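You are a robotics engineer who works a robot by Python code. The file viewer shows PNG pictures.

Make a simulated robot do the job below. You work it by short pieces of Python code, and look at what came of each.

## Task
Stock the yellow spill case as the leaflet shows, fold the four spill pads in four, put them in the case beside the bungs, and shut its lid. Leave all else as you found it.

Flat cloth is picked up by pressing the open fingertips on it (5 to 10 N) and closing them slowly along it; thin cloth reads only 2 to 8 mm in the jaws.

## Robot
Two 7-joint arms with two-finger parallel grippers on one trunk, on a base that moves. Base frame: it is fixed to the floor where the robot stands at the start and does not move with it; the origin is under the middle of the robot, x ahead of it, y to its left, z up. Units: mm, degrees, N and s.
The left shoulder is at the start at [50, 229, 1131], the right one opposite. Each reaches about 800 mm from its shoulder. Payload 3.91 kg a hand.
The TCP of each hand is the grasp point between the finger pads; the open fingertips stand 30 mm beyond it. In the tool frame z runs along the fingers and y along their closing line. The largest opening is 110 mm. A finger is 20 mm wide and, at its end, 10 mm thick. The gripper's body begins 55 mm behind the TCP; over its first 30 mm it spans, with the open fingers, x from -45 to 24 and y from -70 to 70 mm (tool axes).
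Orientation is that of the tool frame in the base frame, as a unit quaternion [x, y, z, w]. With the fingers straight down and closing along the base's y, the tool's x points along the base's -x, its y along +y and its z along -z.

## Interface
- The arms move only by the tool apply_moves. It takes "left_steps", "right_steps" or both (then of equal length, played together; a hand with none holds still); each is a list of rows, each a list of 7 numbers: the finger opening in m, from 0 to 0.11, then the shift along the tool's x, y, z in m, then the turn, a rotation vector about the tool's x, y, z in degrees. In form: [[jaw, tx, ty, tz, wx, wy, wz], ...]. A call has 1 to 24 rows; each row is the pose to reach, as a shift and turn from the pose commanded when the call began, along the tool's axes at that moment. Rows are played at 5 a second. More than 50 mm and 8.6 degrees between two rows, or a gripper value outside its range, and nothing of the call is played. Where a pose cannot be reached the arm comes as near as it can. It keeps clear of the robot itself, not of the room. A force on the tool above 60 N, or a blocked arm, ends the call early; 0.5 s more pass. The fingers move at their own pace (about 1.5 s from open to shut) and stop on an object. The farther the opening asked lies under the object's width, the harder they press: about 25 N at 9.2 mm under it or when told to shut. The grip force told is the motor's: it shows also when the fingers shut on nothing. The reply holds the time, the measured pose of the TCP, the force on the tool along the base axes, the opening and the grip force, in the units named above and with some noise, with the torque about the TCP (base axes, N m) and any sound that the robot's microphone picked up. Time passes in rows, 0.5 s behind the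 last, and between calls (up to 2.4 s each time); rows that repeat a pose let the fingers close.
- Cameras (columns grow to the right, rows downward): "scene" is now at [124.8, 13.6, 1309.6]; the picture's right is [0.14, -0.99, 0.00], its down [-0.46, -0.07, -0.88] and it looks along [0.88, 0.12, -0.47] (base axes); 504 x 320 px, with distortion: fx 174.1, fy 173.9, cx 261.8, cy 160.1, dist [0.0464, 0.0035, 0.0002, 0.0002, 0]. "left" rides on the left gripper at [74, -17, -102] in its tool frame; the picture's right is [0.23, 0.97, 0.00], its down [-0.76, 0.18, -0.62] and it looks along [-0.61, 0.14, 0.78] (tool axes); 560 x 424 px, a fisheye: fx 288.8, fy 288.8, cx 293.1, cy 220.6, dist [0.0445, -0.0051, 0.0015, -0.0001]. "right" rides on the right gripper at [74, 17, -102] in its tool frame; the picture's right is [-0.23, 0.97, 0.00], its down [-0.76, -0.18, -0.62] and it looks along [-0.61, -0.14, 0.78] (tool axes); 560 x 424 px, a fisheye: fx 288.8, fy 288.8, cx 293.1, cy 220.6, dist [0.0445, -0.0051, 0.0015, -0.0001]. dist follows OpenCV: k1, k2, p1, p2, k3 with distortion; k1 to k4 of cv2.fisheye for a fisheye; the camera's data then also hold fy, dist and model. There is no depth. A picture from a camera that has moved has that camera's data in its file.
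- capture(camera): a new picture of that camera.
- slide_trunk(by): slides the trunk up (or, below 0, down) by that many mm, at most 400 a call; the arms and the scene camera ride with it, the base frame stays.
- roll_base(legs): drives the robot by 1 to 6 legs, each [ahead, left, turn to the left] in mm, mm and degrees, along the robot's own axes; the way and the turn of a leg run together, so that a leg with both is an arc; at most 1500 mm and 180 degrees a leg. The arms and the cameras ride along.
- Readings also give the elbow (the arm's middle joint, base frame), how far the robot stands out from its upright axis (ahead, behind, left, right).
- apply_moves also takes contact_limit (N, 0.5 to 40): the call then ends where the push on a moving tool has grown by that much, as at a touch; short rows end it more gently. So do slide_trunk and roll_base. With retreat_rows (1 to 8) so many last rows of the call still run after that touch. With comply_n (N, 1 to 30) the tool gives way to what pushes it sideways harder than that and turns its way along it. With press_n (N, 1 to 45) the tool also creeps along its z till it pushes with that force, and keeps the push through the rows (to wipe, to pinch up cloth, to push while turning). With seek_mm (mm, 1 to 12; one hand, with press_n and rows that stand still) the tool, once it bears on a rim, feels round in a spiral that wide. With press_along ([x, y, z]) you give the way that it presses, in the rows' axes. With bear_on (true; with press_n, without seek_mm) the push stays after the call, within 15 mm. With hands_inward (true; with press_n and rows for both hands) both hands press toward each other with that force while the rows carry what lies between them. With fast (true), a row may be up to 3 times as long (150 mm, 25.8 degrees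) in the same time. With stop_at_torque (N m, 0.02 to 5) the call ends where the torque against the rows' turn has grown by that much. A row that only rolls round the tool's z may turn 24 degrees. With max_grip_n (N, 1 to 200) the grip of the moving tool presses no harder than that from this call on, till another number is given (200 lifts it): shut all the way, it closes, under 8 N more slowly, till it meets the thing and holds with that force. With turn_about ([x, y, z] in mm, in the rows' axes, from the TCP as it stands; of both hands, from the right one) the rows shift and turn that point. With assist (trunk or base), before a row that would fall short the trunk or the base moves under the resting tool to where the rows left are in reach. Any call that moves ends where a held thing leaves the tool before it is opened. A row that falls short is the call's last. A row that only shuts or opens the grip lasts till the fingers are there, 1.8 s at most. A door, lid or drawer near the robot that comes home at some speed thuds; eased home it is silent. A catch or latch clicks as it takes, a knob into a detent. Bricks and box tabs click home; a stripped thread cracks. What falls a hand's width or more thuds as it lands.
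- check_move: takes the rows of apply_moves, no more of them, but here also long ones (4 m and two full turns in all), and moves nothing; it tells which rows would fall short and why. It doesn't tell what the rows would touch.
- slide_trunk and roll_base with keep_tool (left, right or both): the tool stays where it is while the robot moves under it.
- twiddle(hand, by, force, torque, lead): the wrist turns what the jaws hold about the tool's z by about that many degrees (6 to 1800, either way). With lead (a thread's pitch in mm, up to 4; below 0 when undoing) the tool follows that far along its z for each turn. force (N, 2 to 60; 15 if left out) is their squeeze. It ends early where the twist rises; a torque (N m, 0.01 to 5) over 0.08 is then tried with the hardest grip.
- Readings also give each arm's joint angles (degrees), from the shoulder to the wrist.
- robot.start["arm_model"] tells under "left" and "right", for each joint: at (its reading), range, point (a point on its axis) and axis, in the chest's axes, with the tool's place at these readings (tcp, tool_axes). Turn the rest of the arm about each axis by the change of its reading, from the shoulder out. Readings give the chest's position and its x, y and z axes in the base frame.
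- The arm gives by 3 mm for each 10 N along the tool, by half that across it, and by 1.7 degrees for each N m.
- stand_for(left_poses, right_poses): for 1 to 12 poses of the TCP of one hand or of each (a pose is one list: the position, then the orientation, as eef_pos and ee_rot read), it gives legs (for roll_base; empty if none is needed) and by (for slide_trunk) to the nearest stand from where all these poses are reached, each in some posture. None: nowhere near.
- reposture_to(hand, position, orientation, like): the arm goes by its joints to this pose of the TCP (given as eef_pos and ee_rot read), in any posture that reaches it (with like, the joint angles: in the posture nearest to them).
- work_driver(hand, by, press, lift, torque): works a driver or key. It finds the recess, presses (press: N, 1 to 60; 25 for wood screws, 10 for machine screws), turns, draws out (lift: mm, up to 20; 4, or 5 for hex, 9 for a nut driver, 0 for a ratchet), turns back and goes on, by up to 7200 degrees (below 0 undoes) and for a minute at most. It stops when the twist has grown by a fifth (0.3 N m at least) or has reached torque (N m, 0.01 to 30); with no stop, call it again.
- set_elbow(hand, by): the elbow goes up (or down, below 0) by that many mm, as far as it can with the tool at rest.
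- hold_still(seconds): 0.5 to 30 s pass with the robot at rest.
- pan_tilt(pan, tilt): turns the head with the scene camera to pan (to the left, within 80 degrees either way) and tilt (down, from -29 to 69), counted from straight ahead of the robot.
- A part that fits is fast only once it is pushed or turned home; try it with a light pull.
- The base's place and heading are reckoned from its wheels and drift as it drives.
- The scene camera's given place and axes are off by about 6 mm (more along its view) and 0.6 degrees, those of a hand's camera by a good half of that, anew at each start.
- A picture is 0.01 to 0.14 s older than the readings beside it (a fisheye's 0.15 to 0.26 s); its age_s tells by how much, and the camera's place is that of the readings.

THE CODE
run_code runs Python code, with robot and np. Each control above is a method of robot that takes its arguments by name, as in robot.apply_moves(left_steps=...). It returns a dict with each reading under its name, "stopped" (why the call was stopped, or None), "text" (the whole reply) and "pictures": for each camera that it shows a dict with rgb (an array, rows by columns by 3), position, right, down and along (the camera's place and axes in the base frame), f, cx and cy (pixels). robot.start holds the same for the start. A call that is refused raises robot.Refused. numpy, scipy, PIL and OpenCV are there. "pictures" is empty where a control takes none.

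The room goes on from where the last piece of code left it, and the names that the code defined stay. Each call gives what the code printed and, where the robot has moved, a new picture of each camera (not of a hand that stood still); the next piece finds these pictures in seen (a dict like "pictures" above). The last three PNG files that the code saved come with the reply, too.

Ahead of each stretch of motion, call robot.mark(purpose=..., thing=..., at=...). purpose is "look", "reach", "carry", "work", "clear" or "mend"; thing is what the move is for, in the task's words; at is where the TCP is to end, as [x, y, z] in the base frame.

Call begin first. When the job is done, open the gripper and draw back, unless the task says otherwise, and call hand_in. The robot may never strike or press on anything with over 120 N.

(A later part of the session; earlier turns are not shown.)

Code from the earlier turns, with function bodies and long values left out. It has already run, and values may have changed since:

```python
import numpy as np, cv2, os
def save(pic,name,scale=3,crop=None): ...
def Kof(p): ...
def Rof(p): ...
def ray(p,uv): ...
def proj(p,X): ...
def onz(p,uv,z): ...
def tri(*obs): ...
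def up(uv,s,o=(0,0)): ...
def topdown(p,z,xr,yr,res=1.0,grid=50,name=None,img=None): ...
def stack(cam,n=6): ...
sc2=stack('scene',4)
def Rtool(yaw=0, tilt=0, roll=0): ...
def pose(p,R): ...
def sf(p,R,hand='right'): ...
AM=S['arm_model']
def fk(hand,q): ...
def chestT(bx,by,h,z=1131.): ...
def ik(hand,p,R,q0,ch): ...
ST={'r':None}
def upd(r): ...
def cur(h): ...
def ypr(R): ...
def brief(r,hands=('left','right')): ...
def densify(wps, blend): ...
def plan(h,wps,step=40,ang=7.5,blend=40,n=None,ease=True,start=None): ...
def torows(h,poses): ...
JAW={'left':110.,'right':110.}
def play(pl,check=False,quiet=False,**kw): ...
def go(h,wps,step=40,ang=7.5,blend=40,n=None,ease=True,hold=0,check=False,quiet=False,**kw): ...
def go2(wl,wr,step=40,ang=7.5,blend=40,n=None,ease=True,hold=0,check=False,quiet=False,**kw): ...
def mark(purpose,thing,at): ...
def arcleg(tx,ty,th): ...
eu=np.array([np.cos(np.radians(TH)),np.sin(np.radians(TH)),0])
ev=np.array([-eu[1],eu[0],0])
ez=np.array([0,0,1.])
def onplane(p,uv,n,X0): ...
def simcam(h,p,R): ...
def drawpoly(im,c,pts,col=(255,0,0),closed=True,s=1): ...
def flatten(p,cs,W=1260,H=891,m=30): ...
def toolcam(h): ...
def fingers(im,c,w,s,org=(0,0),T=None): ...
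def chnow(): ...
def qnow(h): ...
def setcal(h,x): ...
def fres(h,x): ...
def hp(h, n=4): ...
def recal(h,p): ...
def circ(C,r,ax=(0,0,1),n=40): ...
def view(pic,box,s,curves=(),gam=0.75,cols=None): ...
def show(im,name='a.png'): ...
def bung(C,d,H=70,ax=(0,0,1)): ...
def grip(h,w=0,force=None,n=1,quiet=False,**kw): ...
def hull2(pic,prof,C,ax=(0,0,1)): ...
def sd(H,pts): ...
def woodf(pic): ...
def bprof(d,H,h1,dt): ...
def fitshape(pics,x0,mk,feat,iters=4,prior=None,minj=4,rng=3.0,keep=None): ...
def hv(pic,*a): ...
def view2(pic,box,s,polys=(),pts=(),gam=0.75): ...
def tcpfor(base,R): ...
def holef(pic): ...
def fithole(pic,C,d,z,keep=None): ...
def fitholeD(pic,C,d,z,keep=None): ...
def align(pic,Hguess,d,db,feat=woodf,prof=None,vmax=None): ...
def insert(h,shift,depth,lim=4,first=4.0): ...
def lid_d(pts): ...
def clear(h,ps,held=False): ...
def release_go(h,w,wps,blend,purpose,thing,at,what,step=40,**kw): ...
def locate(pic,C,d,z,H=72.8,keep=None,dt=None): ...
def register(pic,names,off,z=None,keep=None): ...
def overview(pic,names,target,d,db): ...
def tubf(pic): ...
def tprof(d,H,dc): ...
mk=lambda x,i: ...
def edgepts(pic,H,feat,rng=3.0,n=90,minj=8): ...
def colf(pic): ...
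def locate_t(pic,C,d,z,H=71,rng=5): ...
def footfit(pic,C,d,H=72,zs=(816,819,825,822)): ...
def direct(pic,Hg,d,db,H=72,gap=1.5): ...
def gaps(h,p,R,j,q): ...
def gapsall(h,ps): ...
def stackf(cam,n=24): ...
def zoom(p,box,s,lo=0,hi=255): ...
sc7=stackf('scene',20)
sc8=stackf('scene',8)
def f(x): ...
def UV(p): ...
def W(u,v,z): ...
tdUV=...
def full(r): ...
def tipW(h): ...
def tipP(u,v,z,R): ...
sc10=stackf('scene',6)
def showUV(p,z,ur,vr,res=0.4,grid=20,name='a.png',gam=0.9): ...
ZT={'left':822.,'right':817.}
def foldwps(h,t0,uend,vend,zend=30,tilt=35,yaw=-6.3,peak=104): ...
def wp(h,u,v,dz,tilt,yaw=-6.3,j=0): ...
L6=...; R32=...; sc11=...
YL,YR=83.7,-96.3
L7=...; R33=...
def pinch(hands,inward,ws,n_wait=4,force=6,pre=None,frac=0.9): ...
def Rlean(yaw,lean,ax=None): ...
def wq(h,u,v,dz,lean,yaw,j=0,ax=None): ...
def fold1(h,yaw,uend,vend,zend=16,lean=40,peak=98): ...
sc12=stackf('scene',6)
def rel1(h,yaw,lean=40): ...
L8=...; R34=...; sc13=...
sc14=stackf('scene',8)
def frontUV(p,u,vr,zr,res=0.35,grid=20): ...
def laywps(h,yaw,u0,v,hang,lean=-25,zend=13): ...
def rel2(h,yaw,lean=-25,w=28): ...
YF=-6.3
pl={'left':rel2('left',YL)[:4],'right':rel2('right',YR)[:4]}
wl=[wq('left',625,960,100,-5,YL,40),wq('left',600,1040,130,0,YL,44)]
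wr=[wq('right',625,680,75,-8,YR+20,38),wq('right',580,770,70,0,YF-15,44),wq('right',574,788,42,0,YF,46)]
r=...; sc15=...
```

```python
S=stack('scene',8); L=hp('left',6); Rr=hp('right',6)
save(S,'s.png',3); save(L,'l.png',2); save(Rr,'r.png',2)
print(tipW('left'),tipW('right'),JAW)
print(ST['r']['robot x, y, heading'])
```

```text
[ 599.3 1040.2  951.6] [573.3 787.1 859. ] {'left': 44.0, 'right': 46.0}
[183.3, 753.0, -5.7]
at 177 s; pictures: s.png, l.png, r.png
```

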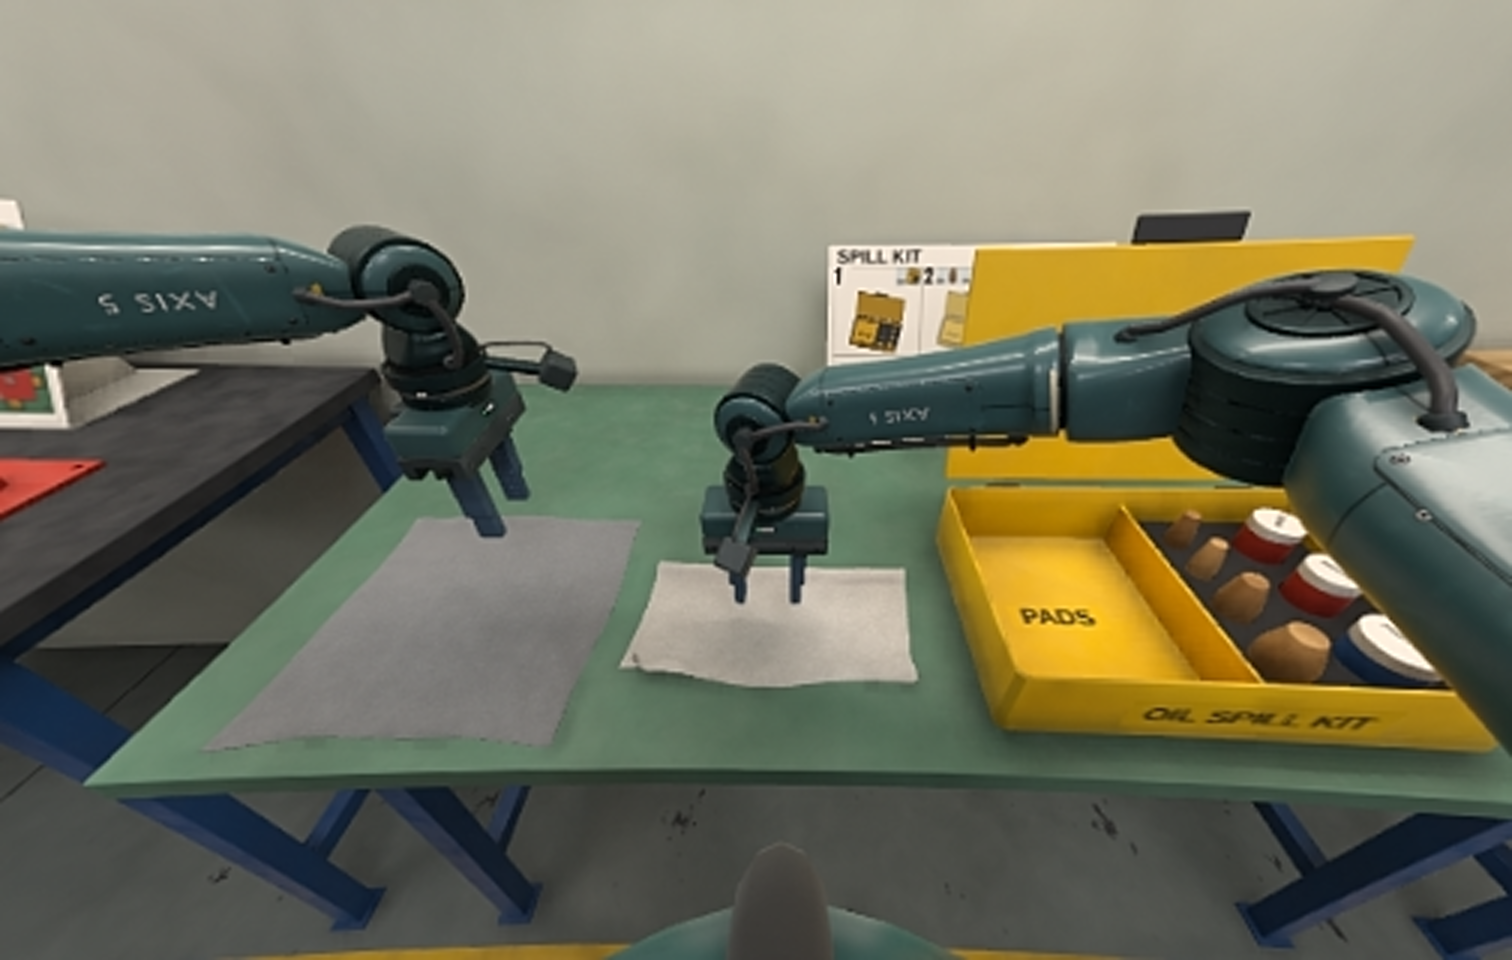

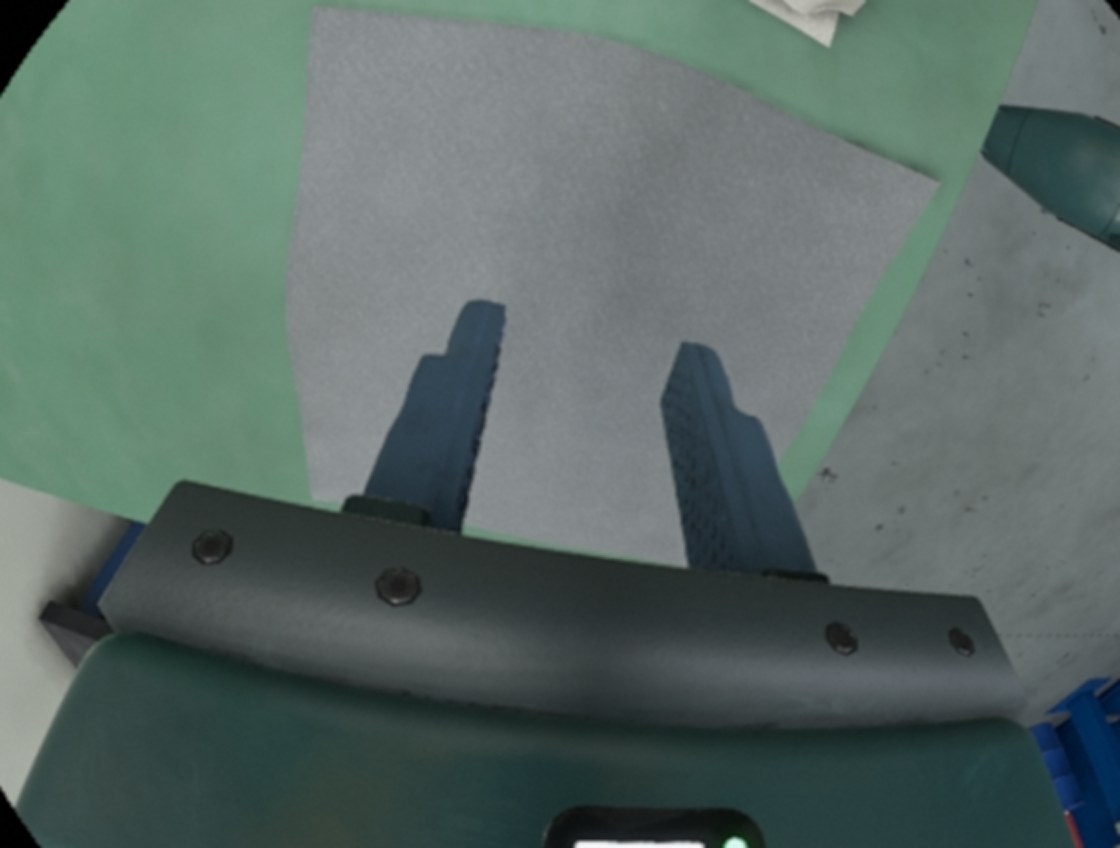

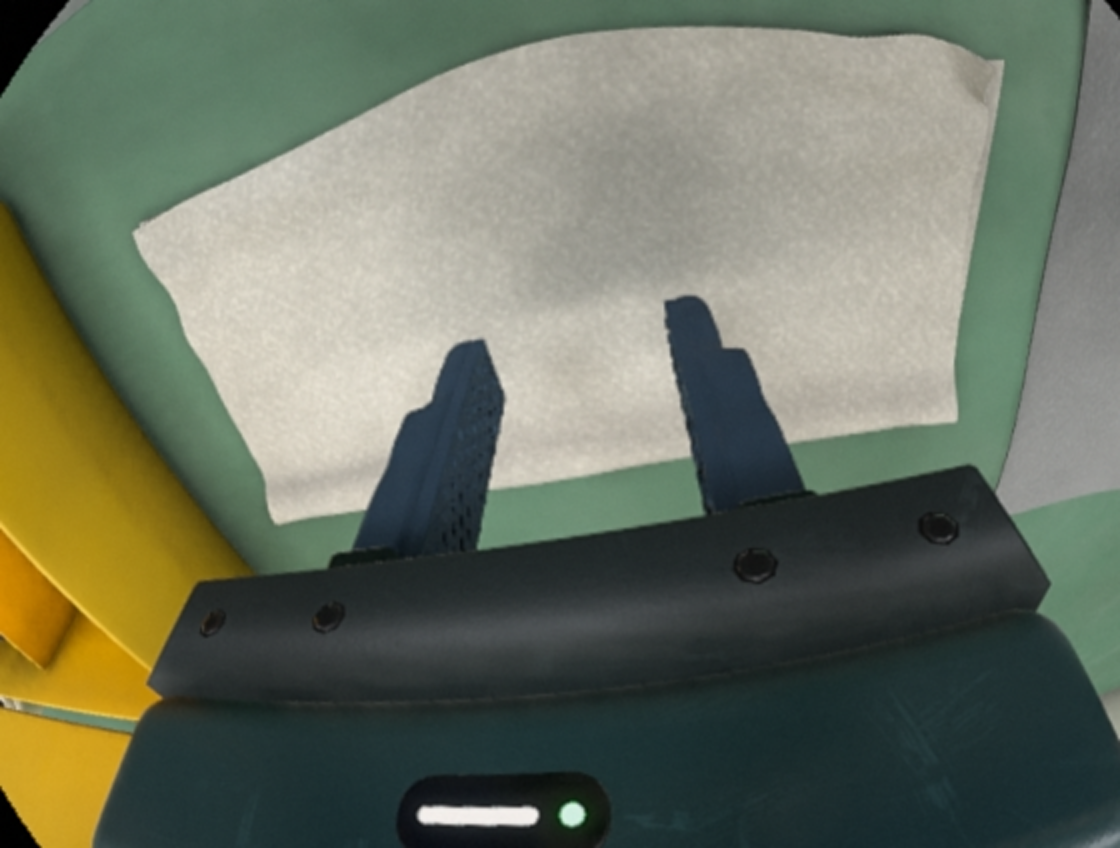

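```python
names=[k for k,v in globals().items() if isinstance(v,dict) and 'rgb' in v]
for k in names:
    v=globals()[k]; print(k,v['rgb'].shape,np.round(v['position']),np.round(v['along'],2))
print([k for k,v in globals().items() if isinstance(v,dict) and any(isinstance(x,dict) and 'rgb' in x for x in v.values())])
save(robot.start['pictures']['scene'],'st.png',3)
```

```text
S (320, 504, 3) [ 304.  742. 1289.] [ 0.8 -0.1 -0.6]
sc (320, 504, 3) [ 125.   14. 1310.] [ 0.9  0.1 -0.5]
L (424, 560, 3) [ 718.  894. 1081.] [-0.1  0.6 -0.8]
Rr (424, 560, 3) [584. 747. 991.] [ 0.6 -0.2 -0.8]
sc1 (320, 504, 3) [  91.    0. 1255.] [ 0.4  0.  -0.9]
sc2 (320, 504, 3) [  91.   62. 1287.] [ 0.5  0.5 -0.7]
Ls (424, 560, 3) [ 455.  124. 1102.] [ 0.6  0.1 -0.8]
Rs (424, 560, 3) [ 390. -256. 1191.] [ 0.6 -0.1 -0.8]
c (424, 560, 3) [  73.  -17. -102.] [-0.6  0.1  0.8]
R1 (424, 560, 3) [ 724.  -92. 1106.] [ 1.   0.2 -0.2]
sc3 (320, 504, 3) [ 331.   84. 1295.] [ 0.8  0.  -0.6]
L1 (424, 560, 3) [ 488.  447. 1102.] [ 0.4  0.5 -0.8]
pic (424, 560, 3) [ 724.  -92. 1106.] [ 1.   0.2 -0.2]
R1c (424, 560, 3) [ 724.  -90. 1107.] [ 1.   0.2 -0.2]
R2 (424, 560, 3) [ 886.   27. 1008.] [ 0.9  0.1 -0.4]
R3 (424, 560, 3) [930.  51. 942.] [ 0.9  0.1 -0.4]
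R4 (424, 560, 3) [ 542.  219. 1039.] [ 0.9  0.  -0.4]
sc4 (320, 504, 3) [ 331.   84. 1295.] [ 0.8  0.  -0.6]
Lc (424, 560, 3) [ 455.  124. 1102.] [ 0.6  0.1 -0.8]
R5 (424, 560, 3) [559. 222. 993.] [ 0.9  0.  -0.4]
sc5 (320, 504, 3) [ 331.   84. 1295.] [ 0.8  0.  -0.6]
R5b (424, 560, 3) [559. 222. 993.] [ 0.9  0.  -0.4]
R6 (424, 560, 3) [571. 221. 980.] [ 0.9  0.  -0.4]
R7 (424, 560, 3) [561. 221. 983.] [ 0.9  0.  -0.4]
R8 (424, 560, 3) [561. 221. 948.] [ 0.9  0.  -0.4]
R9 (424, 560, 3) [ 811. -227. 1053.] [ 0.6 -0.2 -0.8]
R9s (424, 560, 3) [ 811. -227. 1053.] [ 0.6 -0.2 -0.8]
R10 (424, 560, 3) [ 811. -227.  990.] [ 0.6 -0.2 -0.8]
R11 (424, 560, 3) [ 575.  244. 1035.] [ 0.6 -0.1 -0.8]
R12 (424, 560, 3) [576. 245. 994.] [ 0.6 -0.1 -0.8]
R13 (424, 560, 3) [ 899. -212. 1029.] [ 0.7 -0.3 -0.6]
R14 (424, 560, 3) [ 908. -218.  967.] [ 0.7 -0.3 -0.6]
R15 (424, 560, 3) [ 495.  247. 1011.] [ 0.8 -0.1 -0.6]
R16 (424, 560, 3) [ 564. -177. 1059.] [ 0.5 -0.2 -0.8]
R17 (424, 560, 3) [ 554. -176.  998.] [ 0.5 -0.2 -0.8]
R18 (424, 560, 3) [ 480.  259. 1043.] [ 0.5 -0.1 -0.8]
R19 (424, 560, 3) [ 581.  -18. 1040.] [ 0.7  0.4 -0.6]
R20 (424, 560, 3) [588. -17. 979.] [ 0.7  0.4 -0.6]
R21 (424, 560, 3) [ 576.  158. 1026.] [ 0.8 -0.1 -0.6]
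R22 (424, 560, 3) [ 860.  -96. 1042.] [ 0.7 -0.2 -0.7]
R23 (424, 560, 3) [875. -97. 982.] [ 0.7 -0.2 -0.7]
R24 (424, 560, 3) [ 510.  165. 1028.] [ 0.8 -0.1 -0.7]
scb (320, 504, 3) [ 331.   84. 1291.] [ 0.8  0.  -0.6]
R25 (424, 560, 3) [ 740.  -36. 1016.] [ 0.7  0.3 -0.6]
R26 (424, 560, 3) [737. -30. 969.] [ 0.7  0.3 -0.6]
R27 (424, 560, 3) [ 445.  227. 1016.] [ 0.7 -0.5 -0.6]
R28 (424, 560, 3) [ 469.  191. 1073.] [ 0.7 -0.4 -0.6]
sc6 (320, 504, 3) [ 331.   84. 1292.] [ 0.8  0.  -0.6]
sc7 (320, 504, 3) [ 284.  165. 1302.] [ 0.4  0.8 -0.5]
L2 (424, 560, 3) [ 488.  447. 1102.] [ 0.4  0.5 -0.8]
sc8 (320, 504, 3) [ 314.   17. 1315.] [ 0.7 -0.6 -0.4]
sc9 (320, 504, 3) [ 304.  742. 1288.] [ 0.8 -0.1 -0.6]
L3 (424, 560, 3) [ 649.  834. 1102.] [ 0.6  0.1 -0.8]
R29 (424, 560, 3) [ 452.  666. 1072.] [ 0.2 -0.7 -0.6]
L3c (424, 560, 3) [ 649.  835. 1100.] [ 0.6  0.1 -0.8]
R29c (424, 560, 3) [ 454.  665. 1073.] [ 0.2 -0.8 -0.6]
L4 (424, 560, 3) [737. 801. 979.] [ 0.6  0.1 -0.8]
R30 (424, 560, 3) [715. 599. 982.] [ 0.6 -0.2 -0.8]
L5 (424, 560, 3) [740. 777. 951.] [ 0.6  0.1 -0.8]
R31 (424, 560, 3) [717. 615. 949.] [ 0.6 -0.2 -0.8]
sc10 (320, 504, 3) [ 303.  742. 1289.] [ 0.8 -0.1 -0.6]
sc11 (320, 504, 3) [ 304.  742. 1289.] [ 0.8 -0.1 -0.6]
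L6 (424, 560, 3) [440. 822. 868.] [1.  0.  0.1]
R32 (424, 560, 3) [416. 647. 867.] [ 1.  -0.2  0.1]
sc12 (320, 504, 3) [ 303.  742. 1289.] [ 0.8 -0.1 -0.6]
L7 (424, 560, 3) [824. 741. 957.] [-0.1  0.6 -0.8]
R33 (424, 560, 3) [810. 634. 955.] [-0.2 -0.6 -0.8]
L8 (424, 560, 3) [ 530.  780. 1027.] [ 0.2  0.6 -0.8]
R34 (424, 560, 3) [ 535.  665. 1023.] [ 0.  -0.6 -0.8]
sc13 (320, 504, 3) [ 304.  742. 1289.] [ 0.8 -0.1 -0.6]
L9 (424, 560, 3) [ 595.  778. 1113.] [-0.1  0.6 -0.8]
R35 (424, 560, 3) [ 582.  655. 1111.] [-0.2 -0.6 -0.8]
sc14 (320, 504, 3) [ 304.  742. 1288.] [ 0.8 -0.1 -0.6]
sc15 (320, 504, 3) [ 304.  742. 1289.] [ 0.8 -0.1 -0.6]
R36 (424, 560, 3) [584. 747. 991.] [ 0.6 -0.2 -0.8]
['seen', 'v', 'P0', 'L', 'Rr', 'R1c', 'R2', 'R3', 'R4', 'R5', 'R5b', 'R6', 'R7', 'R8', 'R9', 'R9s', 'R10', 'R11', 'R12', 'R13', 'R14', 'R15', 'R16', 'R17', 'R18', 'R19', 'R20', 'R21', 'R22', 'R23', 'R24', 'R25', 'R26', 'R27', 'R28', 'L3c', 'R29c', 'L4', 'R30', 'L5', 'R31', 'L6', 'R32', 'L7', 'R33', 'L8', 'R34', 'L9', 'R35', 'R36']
at 177 s; pictures: st.png
```

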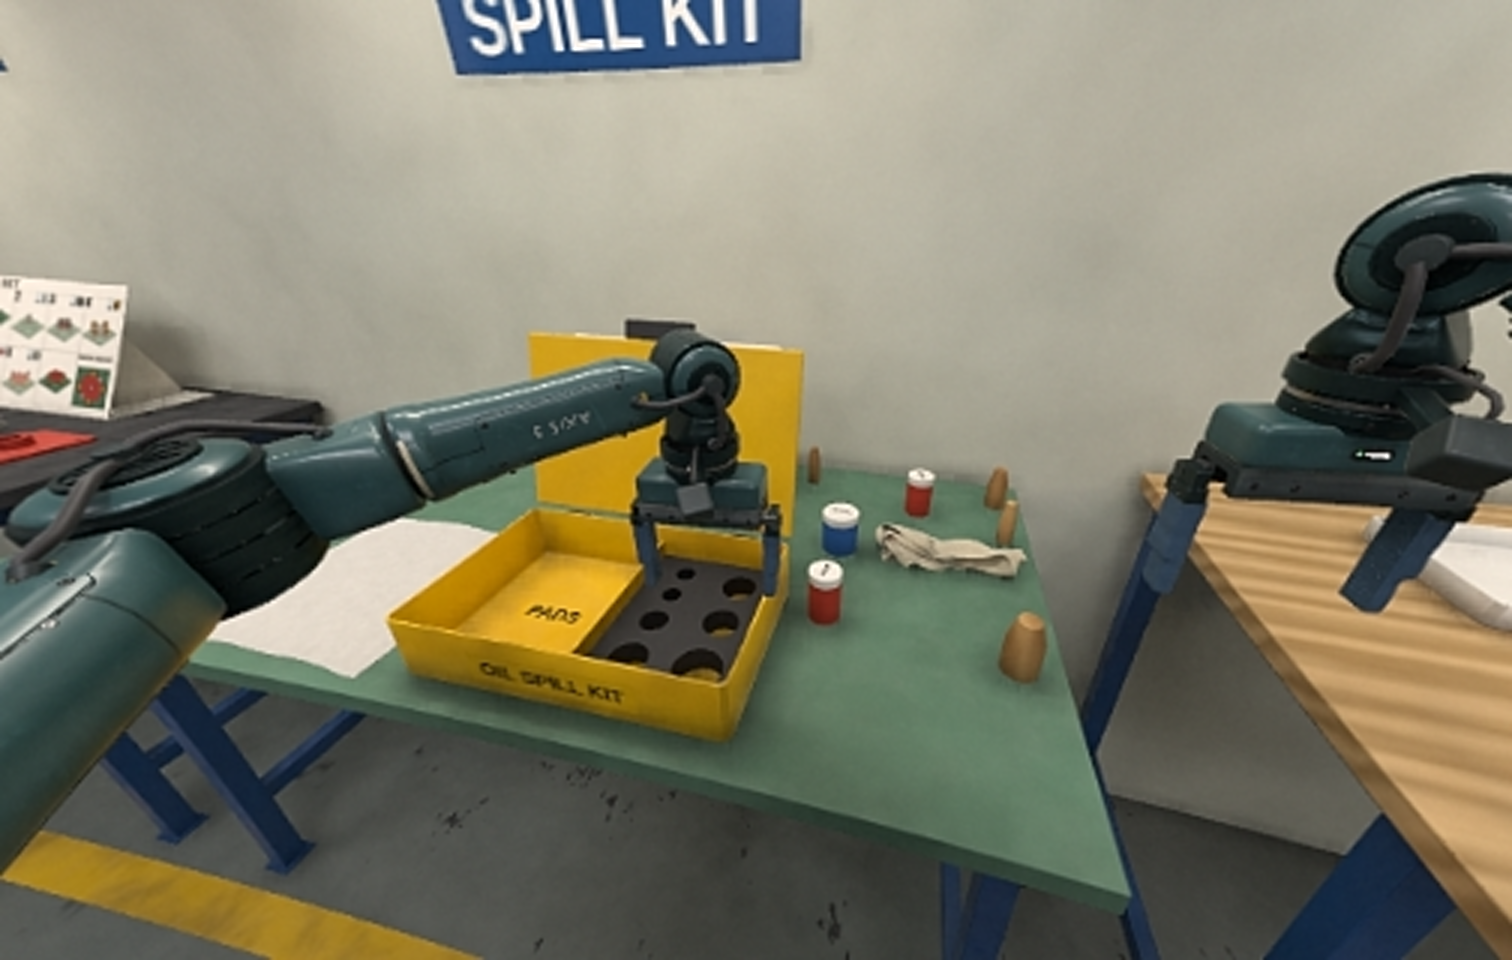

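```python
save(sc7,'a.png',3); save(sc8,'b.png',3); save(sc2,'c.png',3)
```

```text
at 177 s; pictures: a.png, b.png, c.png
```

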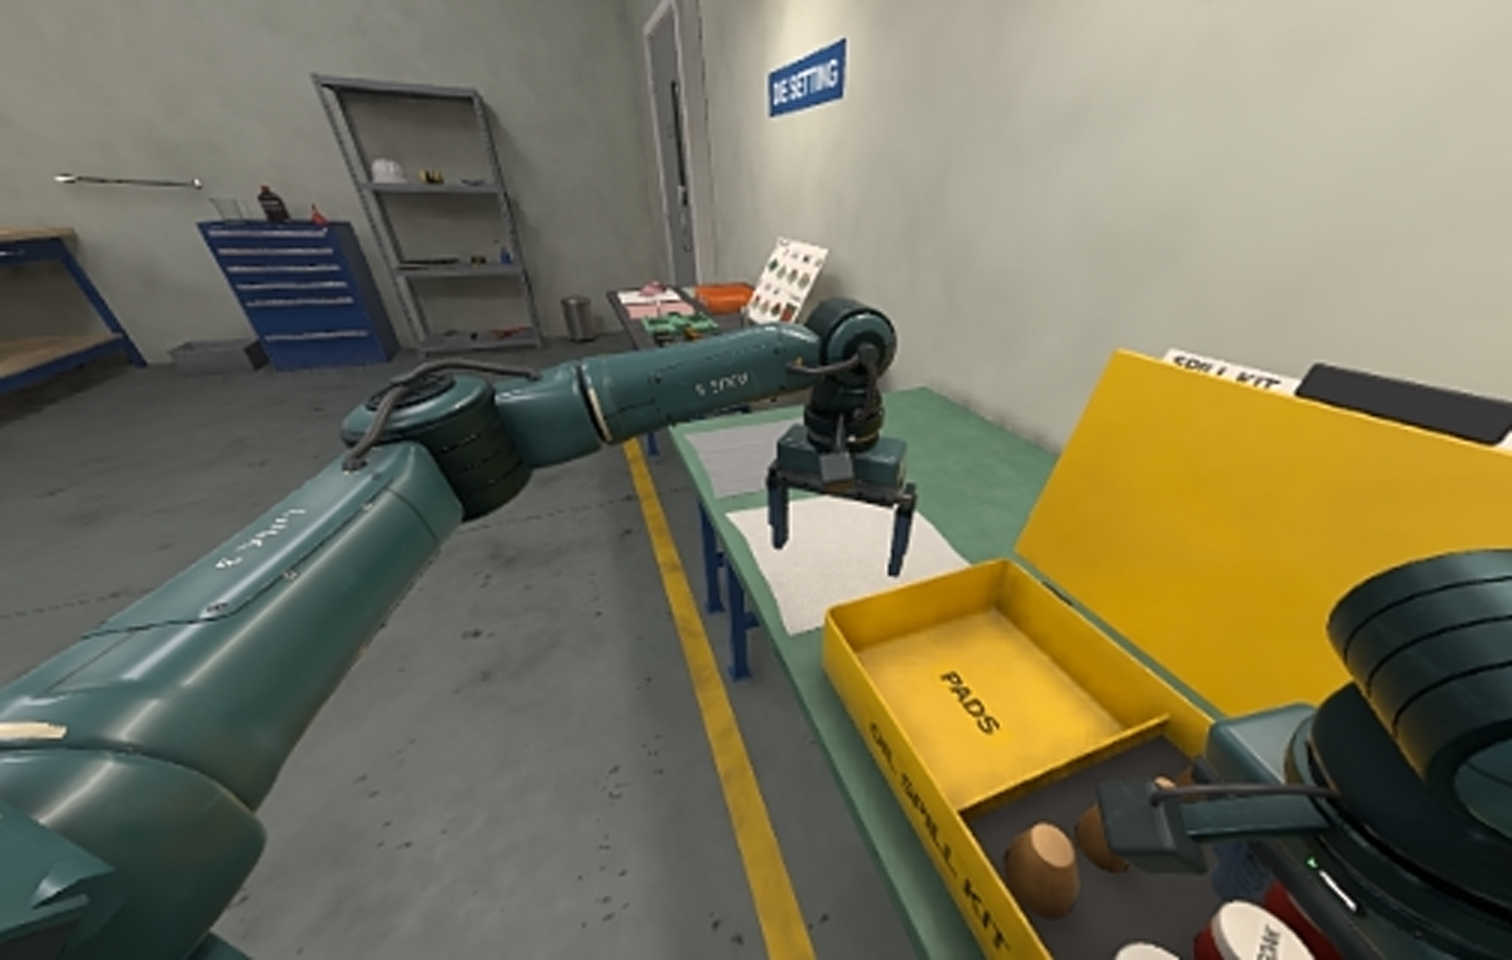

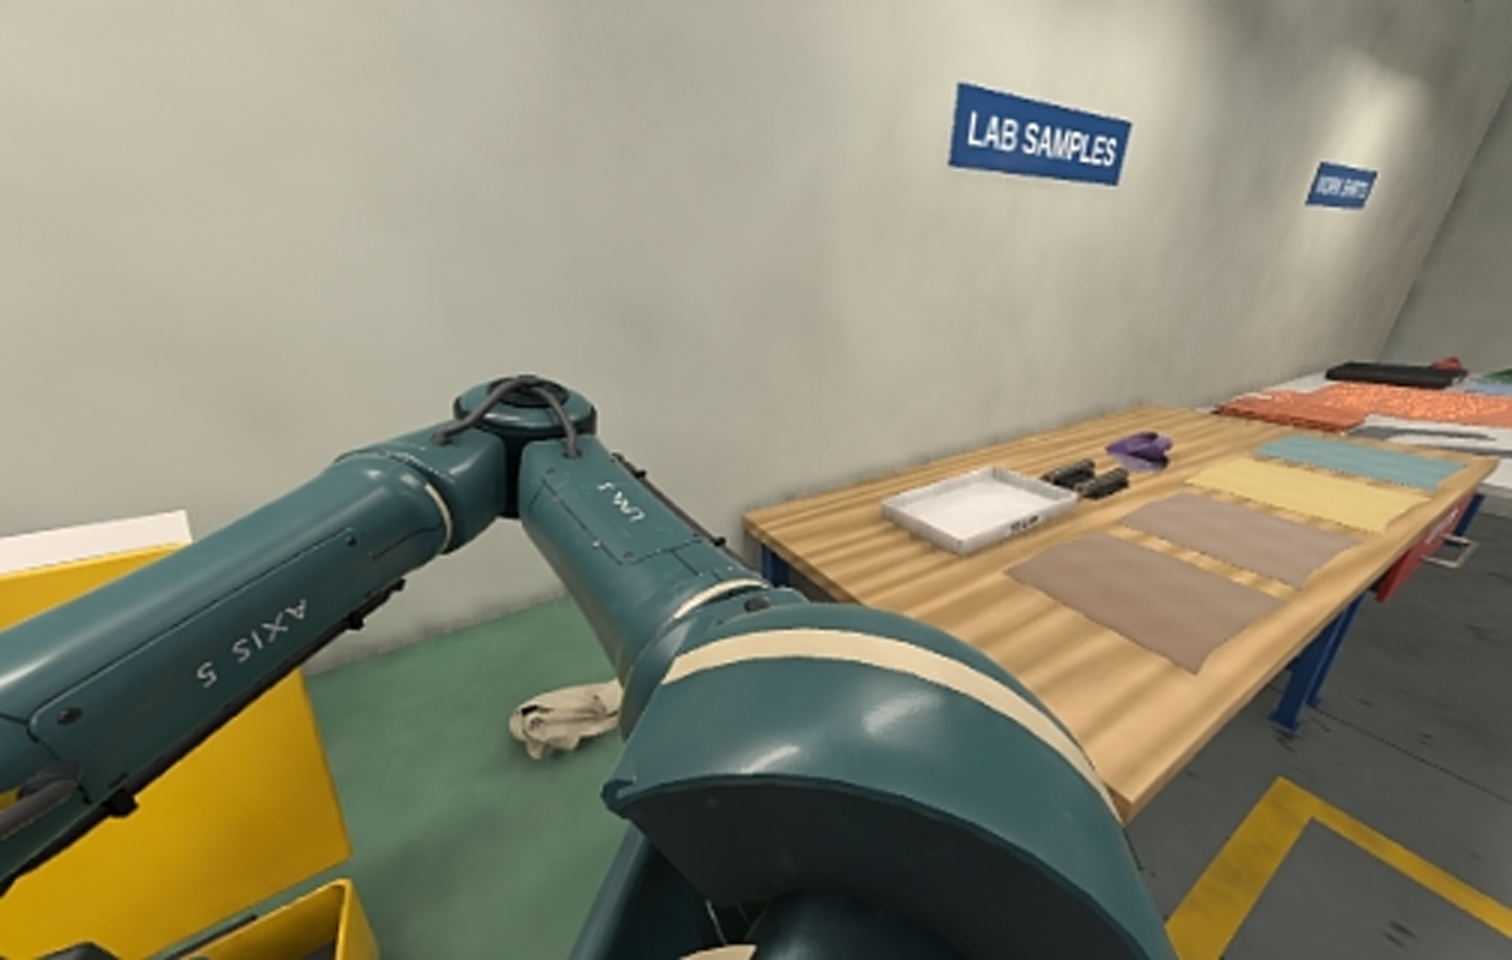

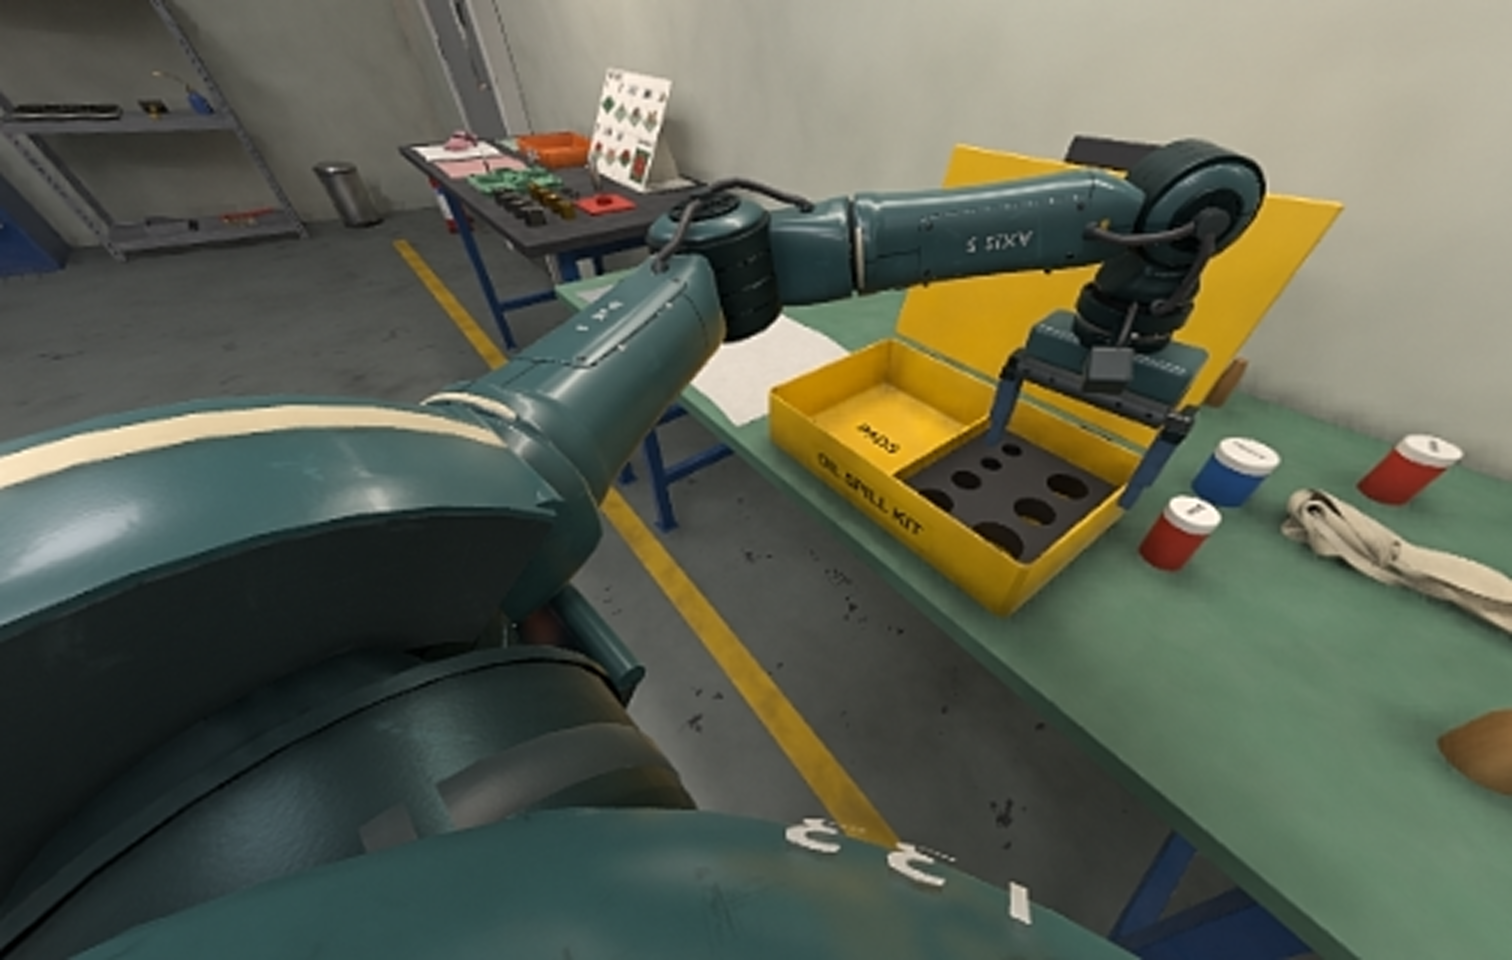

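```python
def crop(p,b,s): 
    return cv2.resize(p['rgb'][b[1]:b[3],b[0]:b[2]],None,fx=s,fy=s,interpolation=cv2.INTER_CUBIC)
b=(170,120,340,260)
im=np.vstack([np.hstack([crop(p,b,3) for p in (sc10,sc11,sc12)]),np.hstack([crop(p,b,3) for p in (sc13,sc14,sc15)])]); show(im,'a.png')
im=np.vstack([np.hstack([p['rgb'] for p in (L6,L7,L8)]),np.hstack([p['rgb'] for p in (R32,R33,R34)])]); show(im,'b.png')
for h in ('left','right'):
    print(h,[ (j['range']) for j in robot.start['arm_model'][h]['joints']] if 'joints' in robot.start['arm_model'][h] else robot.start['arm_model'][h].keys()); print(np.round(qnow(h),1))
```

```text
left dict_keys(['at', 'range', 'point', 'axis', 'slides', 'tcp', 'tool_axes'])
[ 114.4   46.1 -117.1   91.3  -73.3   81.2  -51. ]
right dict_keys(['at', 'range', 'point', 'axis', 'slides', 'tcp', 'tool_axes'])
[  98.     7.9 -109.7   81.7  -79.3   73.1 -108.4]
at 177 s; pictures: a.png, b.png
```

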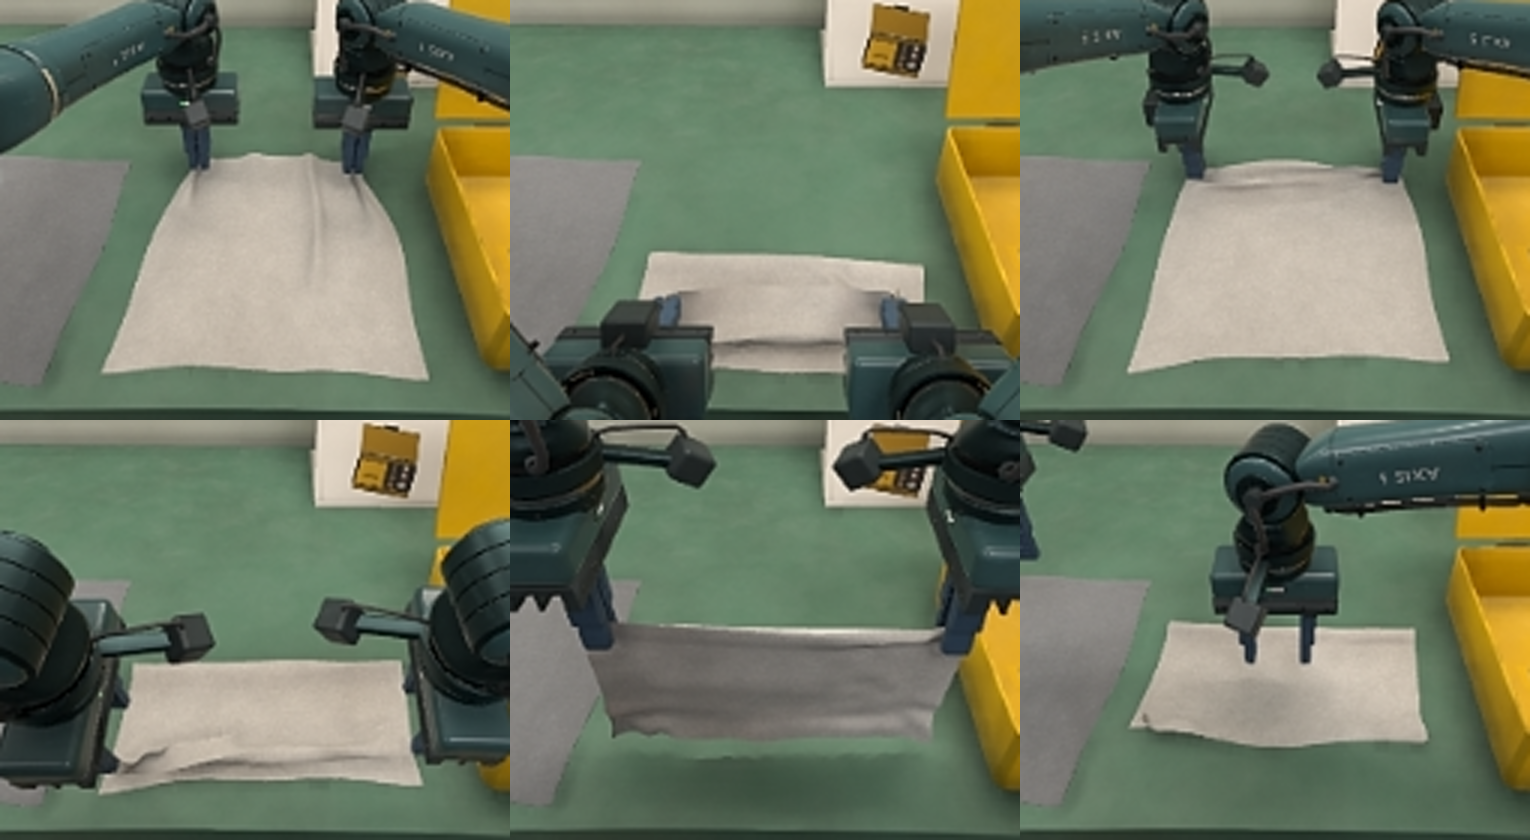

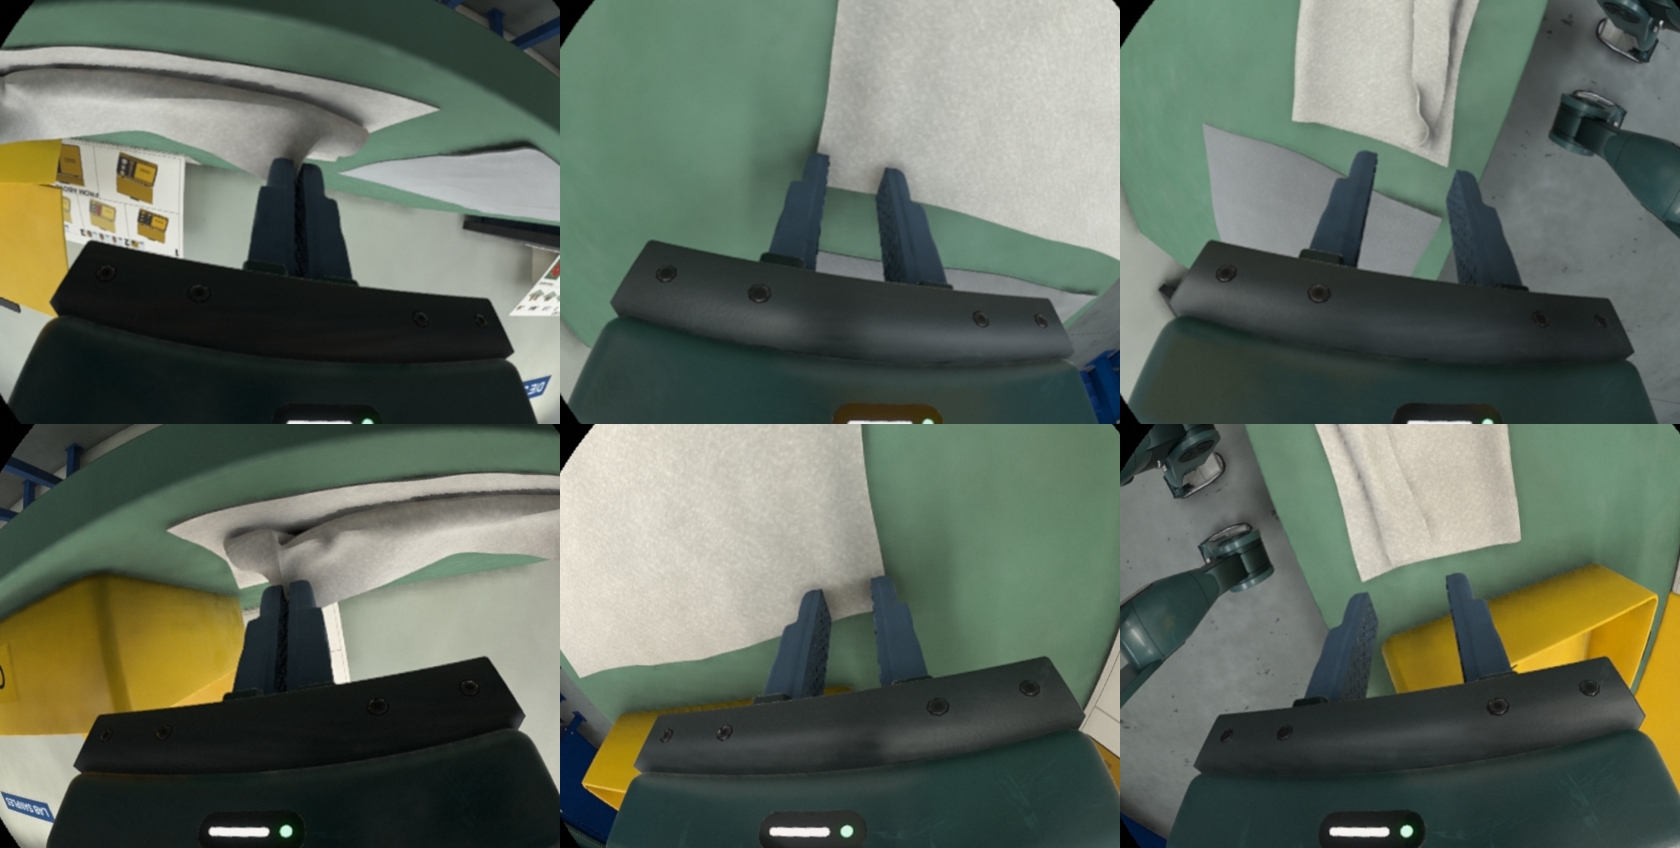

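```python
for h in ('left','right'): print(h,np.round(AM[h]['range']).tolist())
def tryik(h,u,v,dz,R,q0=None,ch=None):
    p=tipP(u,v,ZT[h]+dz,R); q,ep,er,J=ik(h,p,R,qnow(h) if q0 is None else q0,ch or chnow()); return q,ep,er,J
def ikpath(h,wps,ch=None,q=None,start=None):
    ps=plan(h,wps,start=start); q=qnow(h) if q is None else q; E=[]
    for p,R,j in ps:
        q,ep,er,J=ik(h,p,R,q,ch or chnow()); E.append((ep,er))
    return q,np.max(E,0),J,ps
for name,h,wl in [('L far yaw174','left',[wq('left',630,900,100,0,130),wq('left',632,779,0,0,173.7)]),
                  ('L near yaw-6','left',[wq('left',560,900,100,0,40),wq('left',520,779,0,10,-6.3)]),
                  ('R far yaw-186','right',[wq('right',600,779,60,0,-96),wq('right',632,779,0,0,-186.3)]),
                  ('R near','right',[wq('right',520,779,0,10,-6.3)]),
                  ('R far yaw -6','right',[wq('right',632,779,0,0,-6.3)]),
                  ('R far yaw174','right',[wq('right',600,779,60,0,83),wq('right',632,779,0,0,173.7)])]:
    q,E,J,ps=ikpath(h,wl); print(name,np.round(q),E,[np.round(np.r_[UV(j)[:2],j[2]]).tolist() for j in J[[3,5]]])
```

```text
left [[-66.0, 170.0], [-23.0, 147.0], [-147.0, 147.0], [2.0, 144.0], [-164.0, 164.0], [-115.0, 115.0], [-172.0, 172.0]]
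right [[-66.0, 170.0], [-23.0, 147.0], [-147.0, 147.0], [2.0, 144.0], [-164.0, 164.0], [-115.0, 115.0], [-172.0, 172.0]]
L far yaw174 [  98.    1. -123.   64.  -66.   65.   54.] [0. 0.] [[457.0, 993.0, 1161.0], [632.0, 779.0, 1042.0]]
L near yaw-6 [ 100.   12. -117.  104.  -97.   64.  -87.] [0. 0.] [[452.0, 1048.0, 1169.0], [482.0, 779.0, 1039.0]]
R far yaw-186 [  98.   -0. -124.   63.  -65.   64.   56.] [0. 0.] [[463.0, 563.0, 1160.0], [632.0, 779.0, 1037.0]]
R near [  98.   10. -116.  102.  -98.   65.  -85.] [0. 0.] [[462.0, 508.0, 1163.0], [482.0, 779.0, 1034.0]]
R far yaw -6 [  91.    3. -111.   63.  -79.   72. -121.] [0. 0.] [[465.0, 545.0, 1125.0], [632.0, 779.0, 1037.0]]
R far yaw174 [ 112.    3. -145.   93. -162.   -5. -170.] [62.1 44.3] [[448.0, 539.0, 1229.0], [553.0, 712.0, 1007.0]]
at 177 s; pictures: none, as the robot has not moved
```

```python
a=tdUV(Rr,819,(470,690),(600,960),0.3,20,0.9); b=tdUV(S,819,(470,690),(600,960),0.3,20,0.9)
show(a,'a.png'); show(b,'b.png')
```

```text
at 177 s; pictures: a.png, b.png
```

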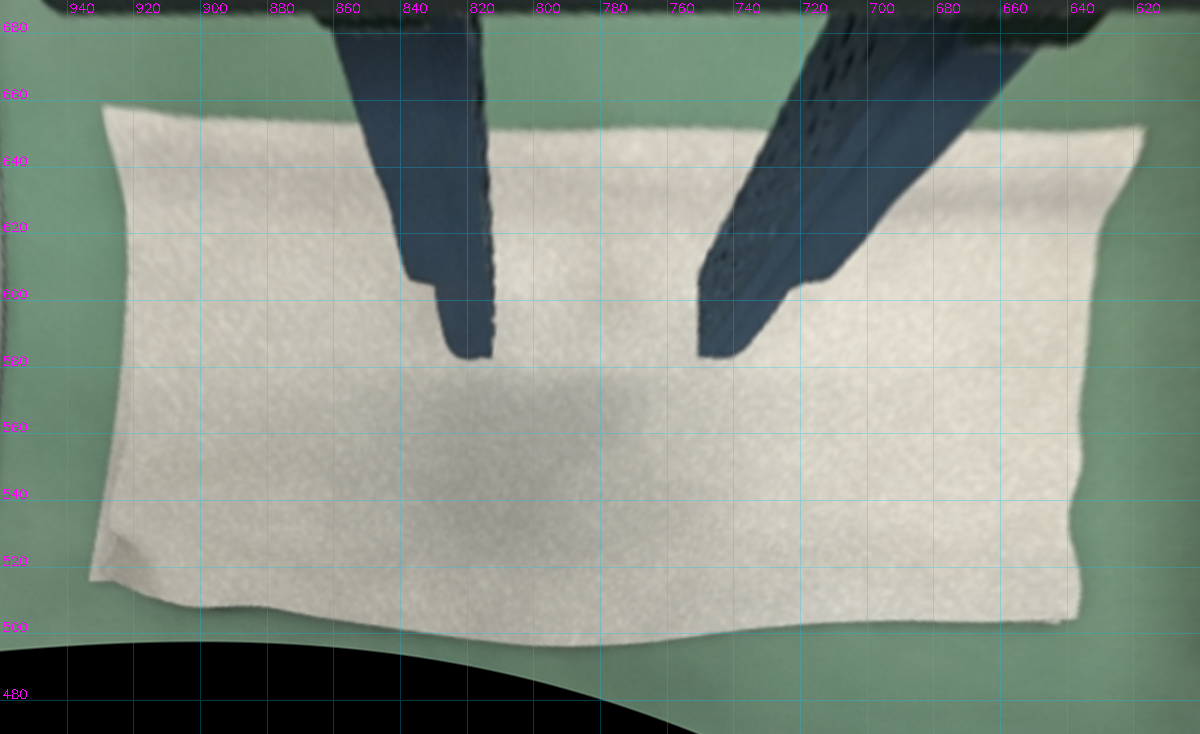

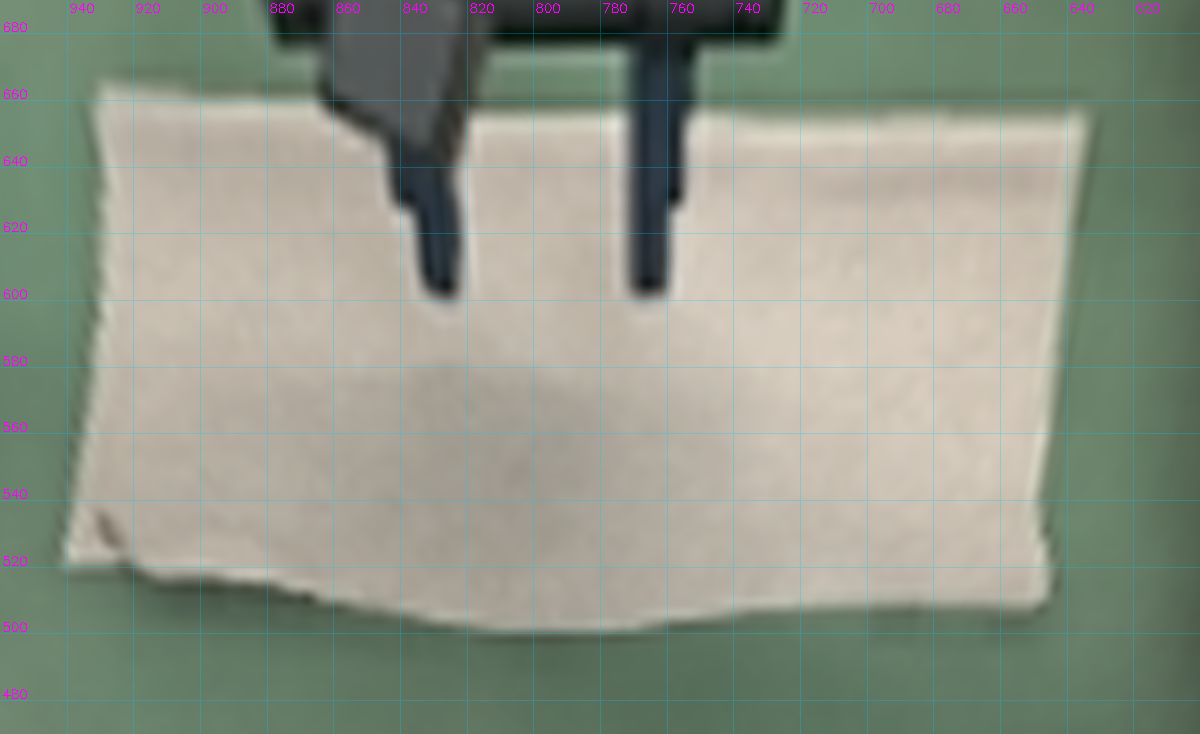

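```python
YN=-6.3; YB=173.7
wl=[wq('left',625,930,115,0,140,42),wq('left',640,820,70,-5,YB,42),wq('left',634,778,22,-6,YB,42)]
wr=[wq('right',545,785,42,3,YN,42),wq('right',527,782,22,6,YN,42)]
r=go2(wl,wr,ang=8,check=True)
print(len(plan('left',wl,40,8)))
```

```text
14 rows; every row is in reach
14
at 177 s; pictures: scene
```

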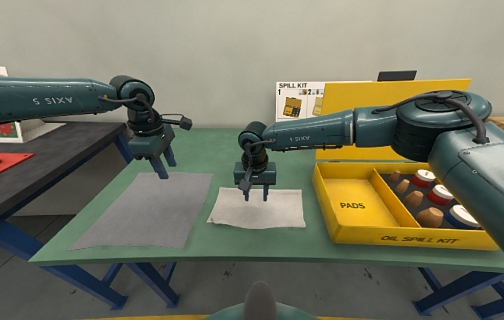

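```python
mark('reach','white spill pad',W(580,780,870))
a=plan('left',wl,40,8); n=len(a)
b=plan('right',[wq('right',535,783,40,5,YN,42),wq('right',527,782,22,6,YN,42)],40,8,n=8); b+= [b[-1]]*(n-8)
r=play({'left':a,'right':b})
print(tipW('left'),tipW('right'))
L10=hp('left',3); R37=hp('right',3)
show(np.hstack([tdUV(L10,819,(480,680),(690,870),0.3,20,0.9),tdUV(R37,819,(480,680),(690,870),0.3,20,0.9)]),'a.png')
```

```text
t 180.4 stopped: None base [183.3, 753.1, -5.7] chest z 1126.8
  left [718.1, 703.8, 874.2] ypr [173.8   6.    0.2] w 43.1 grip 0.1 F [0.3, 0.4, -0.4] T [-0.06, 0.05, 0.01] 
    q [97.8, -0.8, -120.8, 55.7, -60.0, 73.7, 47.6] elb [561.0, 926.1, 1157.8]
  right [605.8, 721.7, 869.2] ypr [-6.3  5.7 -0. ] w 42.2 grip 0.1 F [0.0, 0.4, -0.2] T [-0.05, 0.02, 0.02] 
    q [99.6, 10.3, -113.3, 97.8, -89.1, 67.2, -92.7] elb [513.0, 455.0, 1170.9]
  >> left joints allow a turn about the tool's z of: [220.0, -130.0]
  >> right joints allow a turn about the tool's z of: [260.0, -80.0]
[634.8 777.1 844.4] [527.3 782.9 839.4]
at 180 s; pictures: scene, right, left, a.png
```

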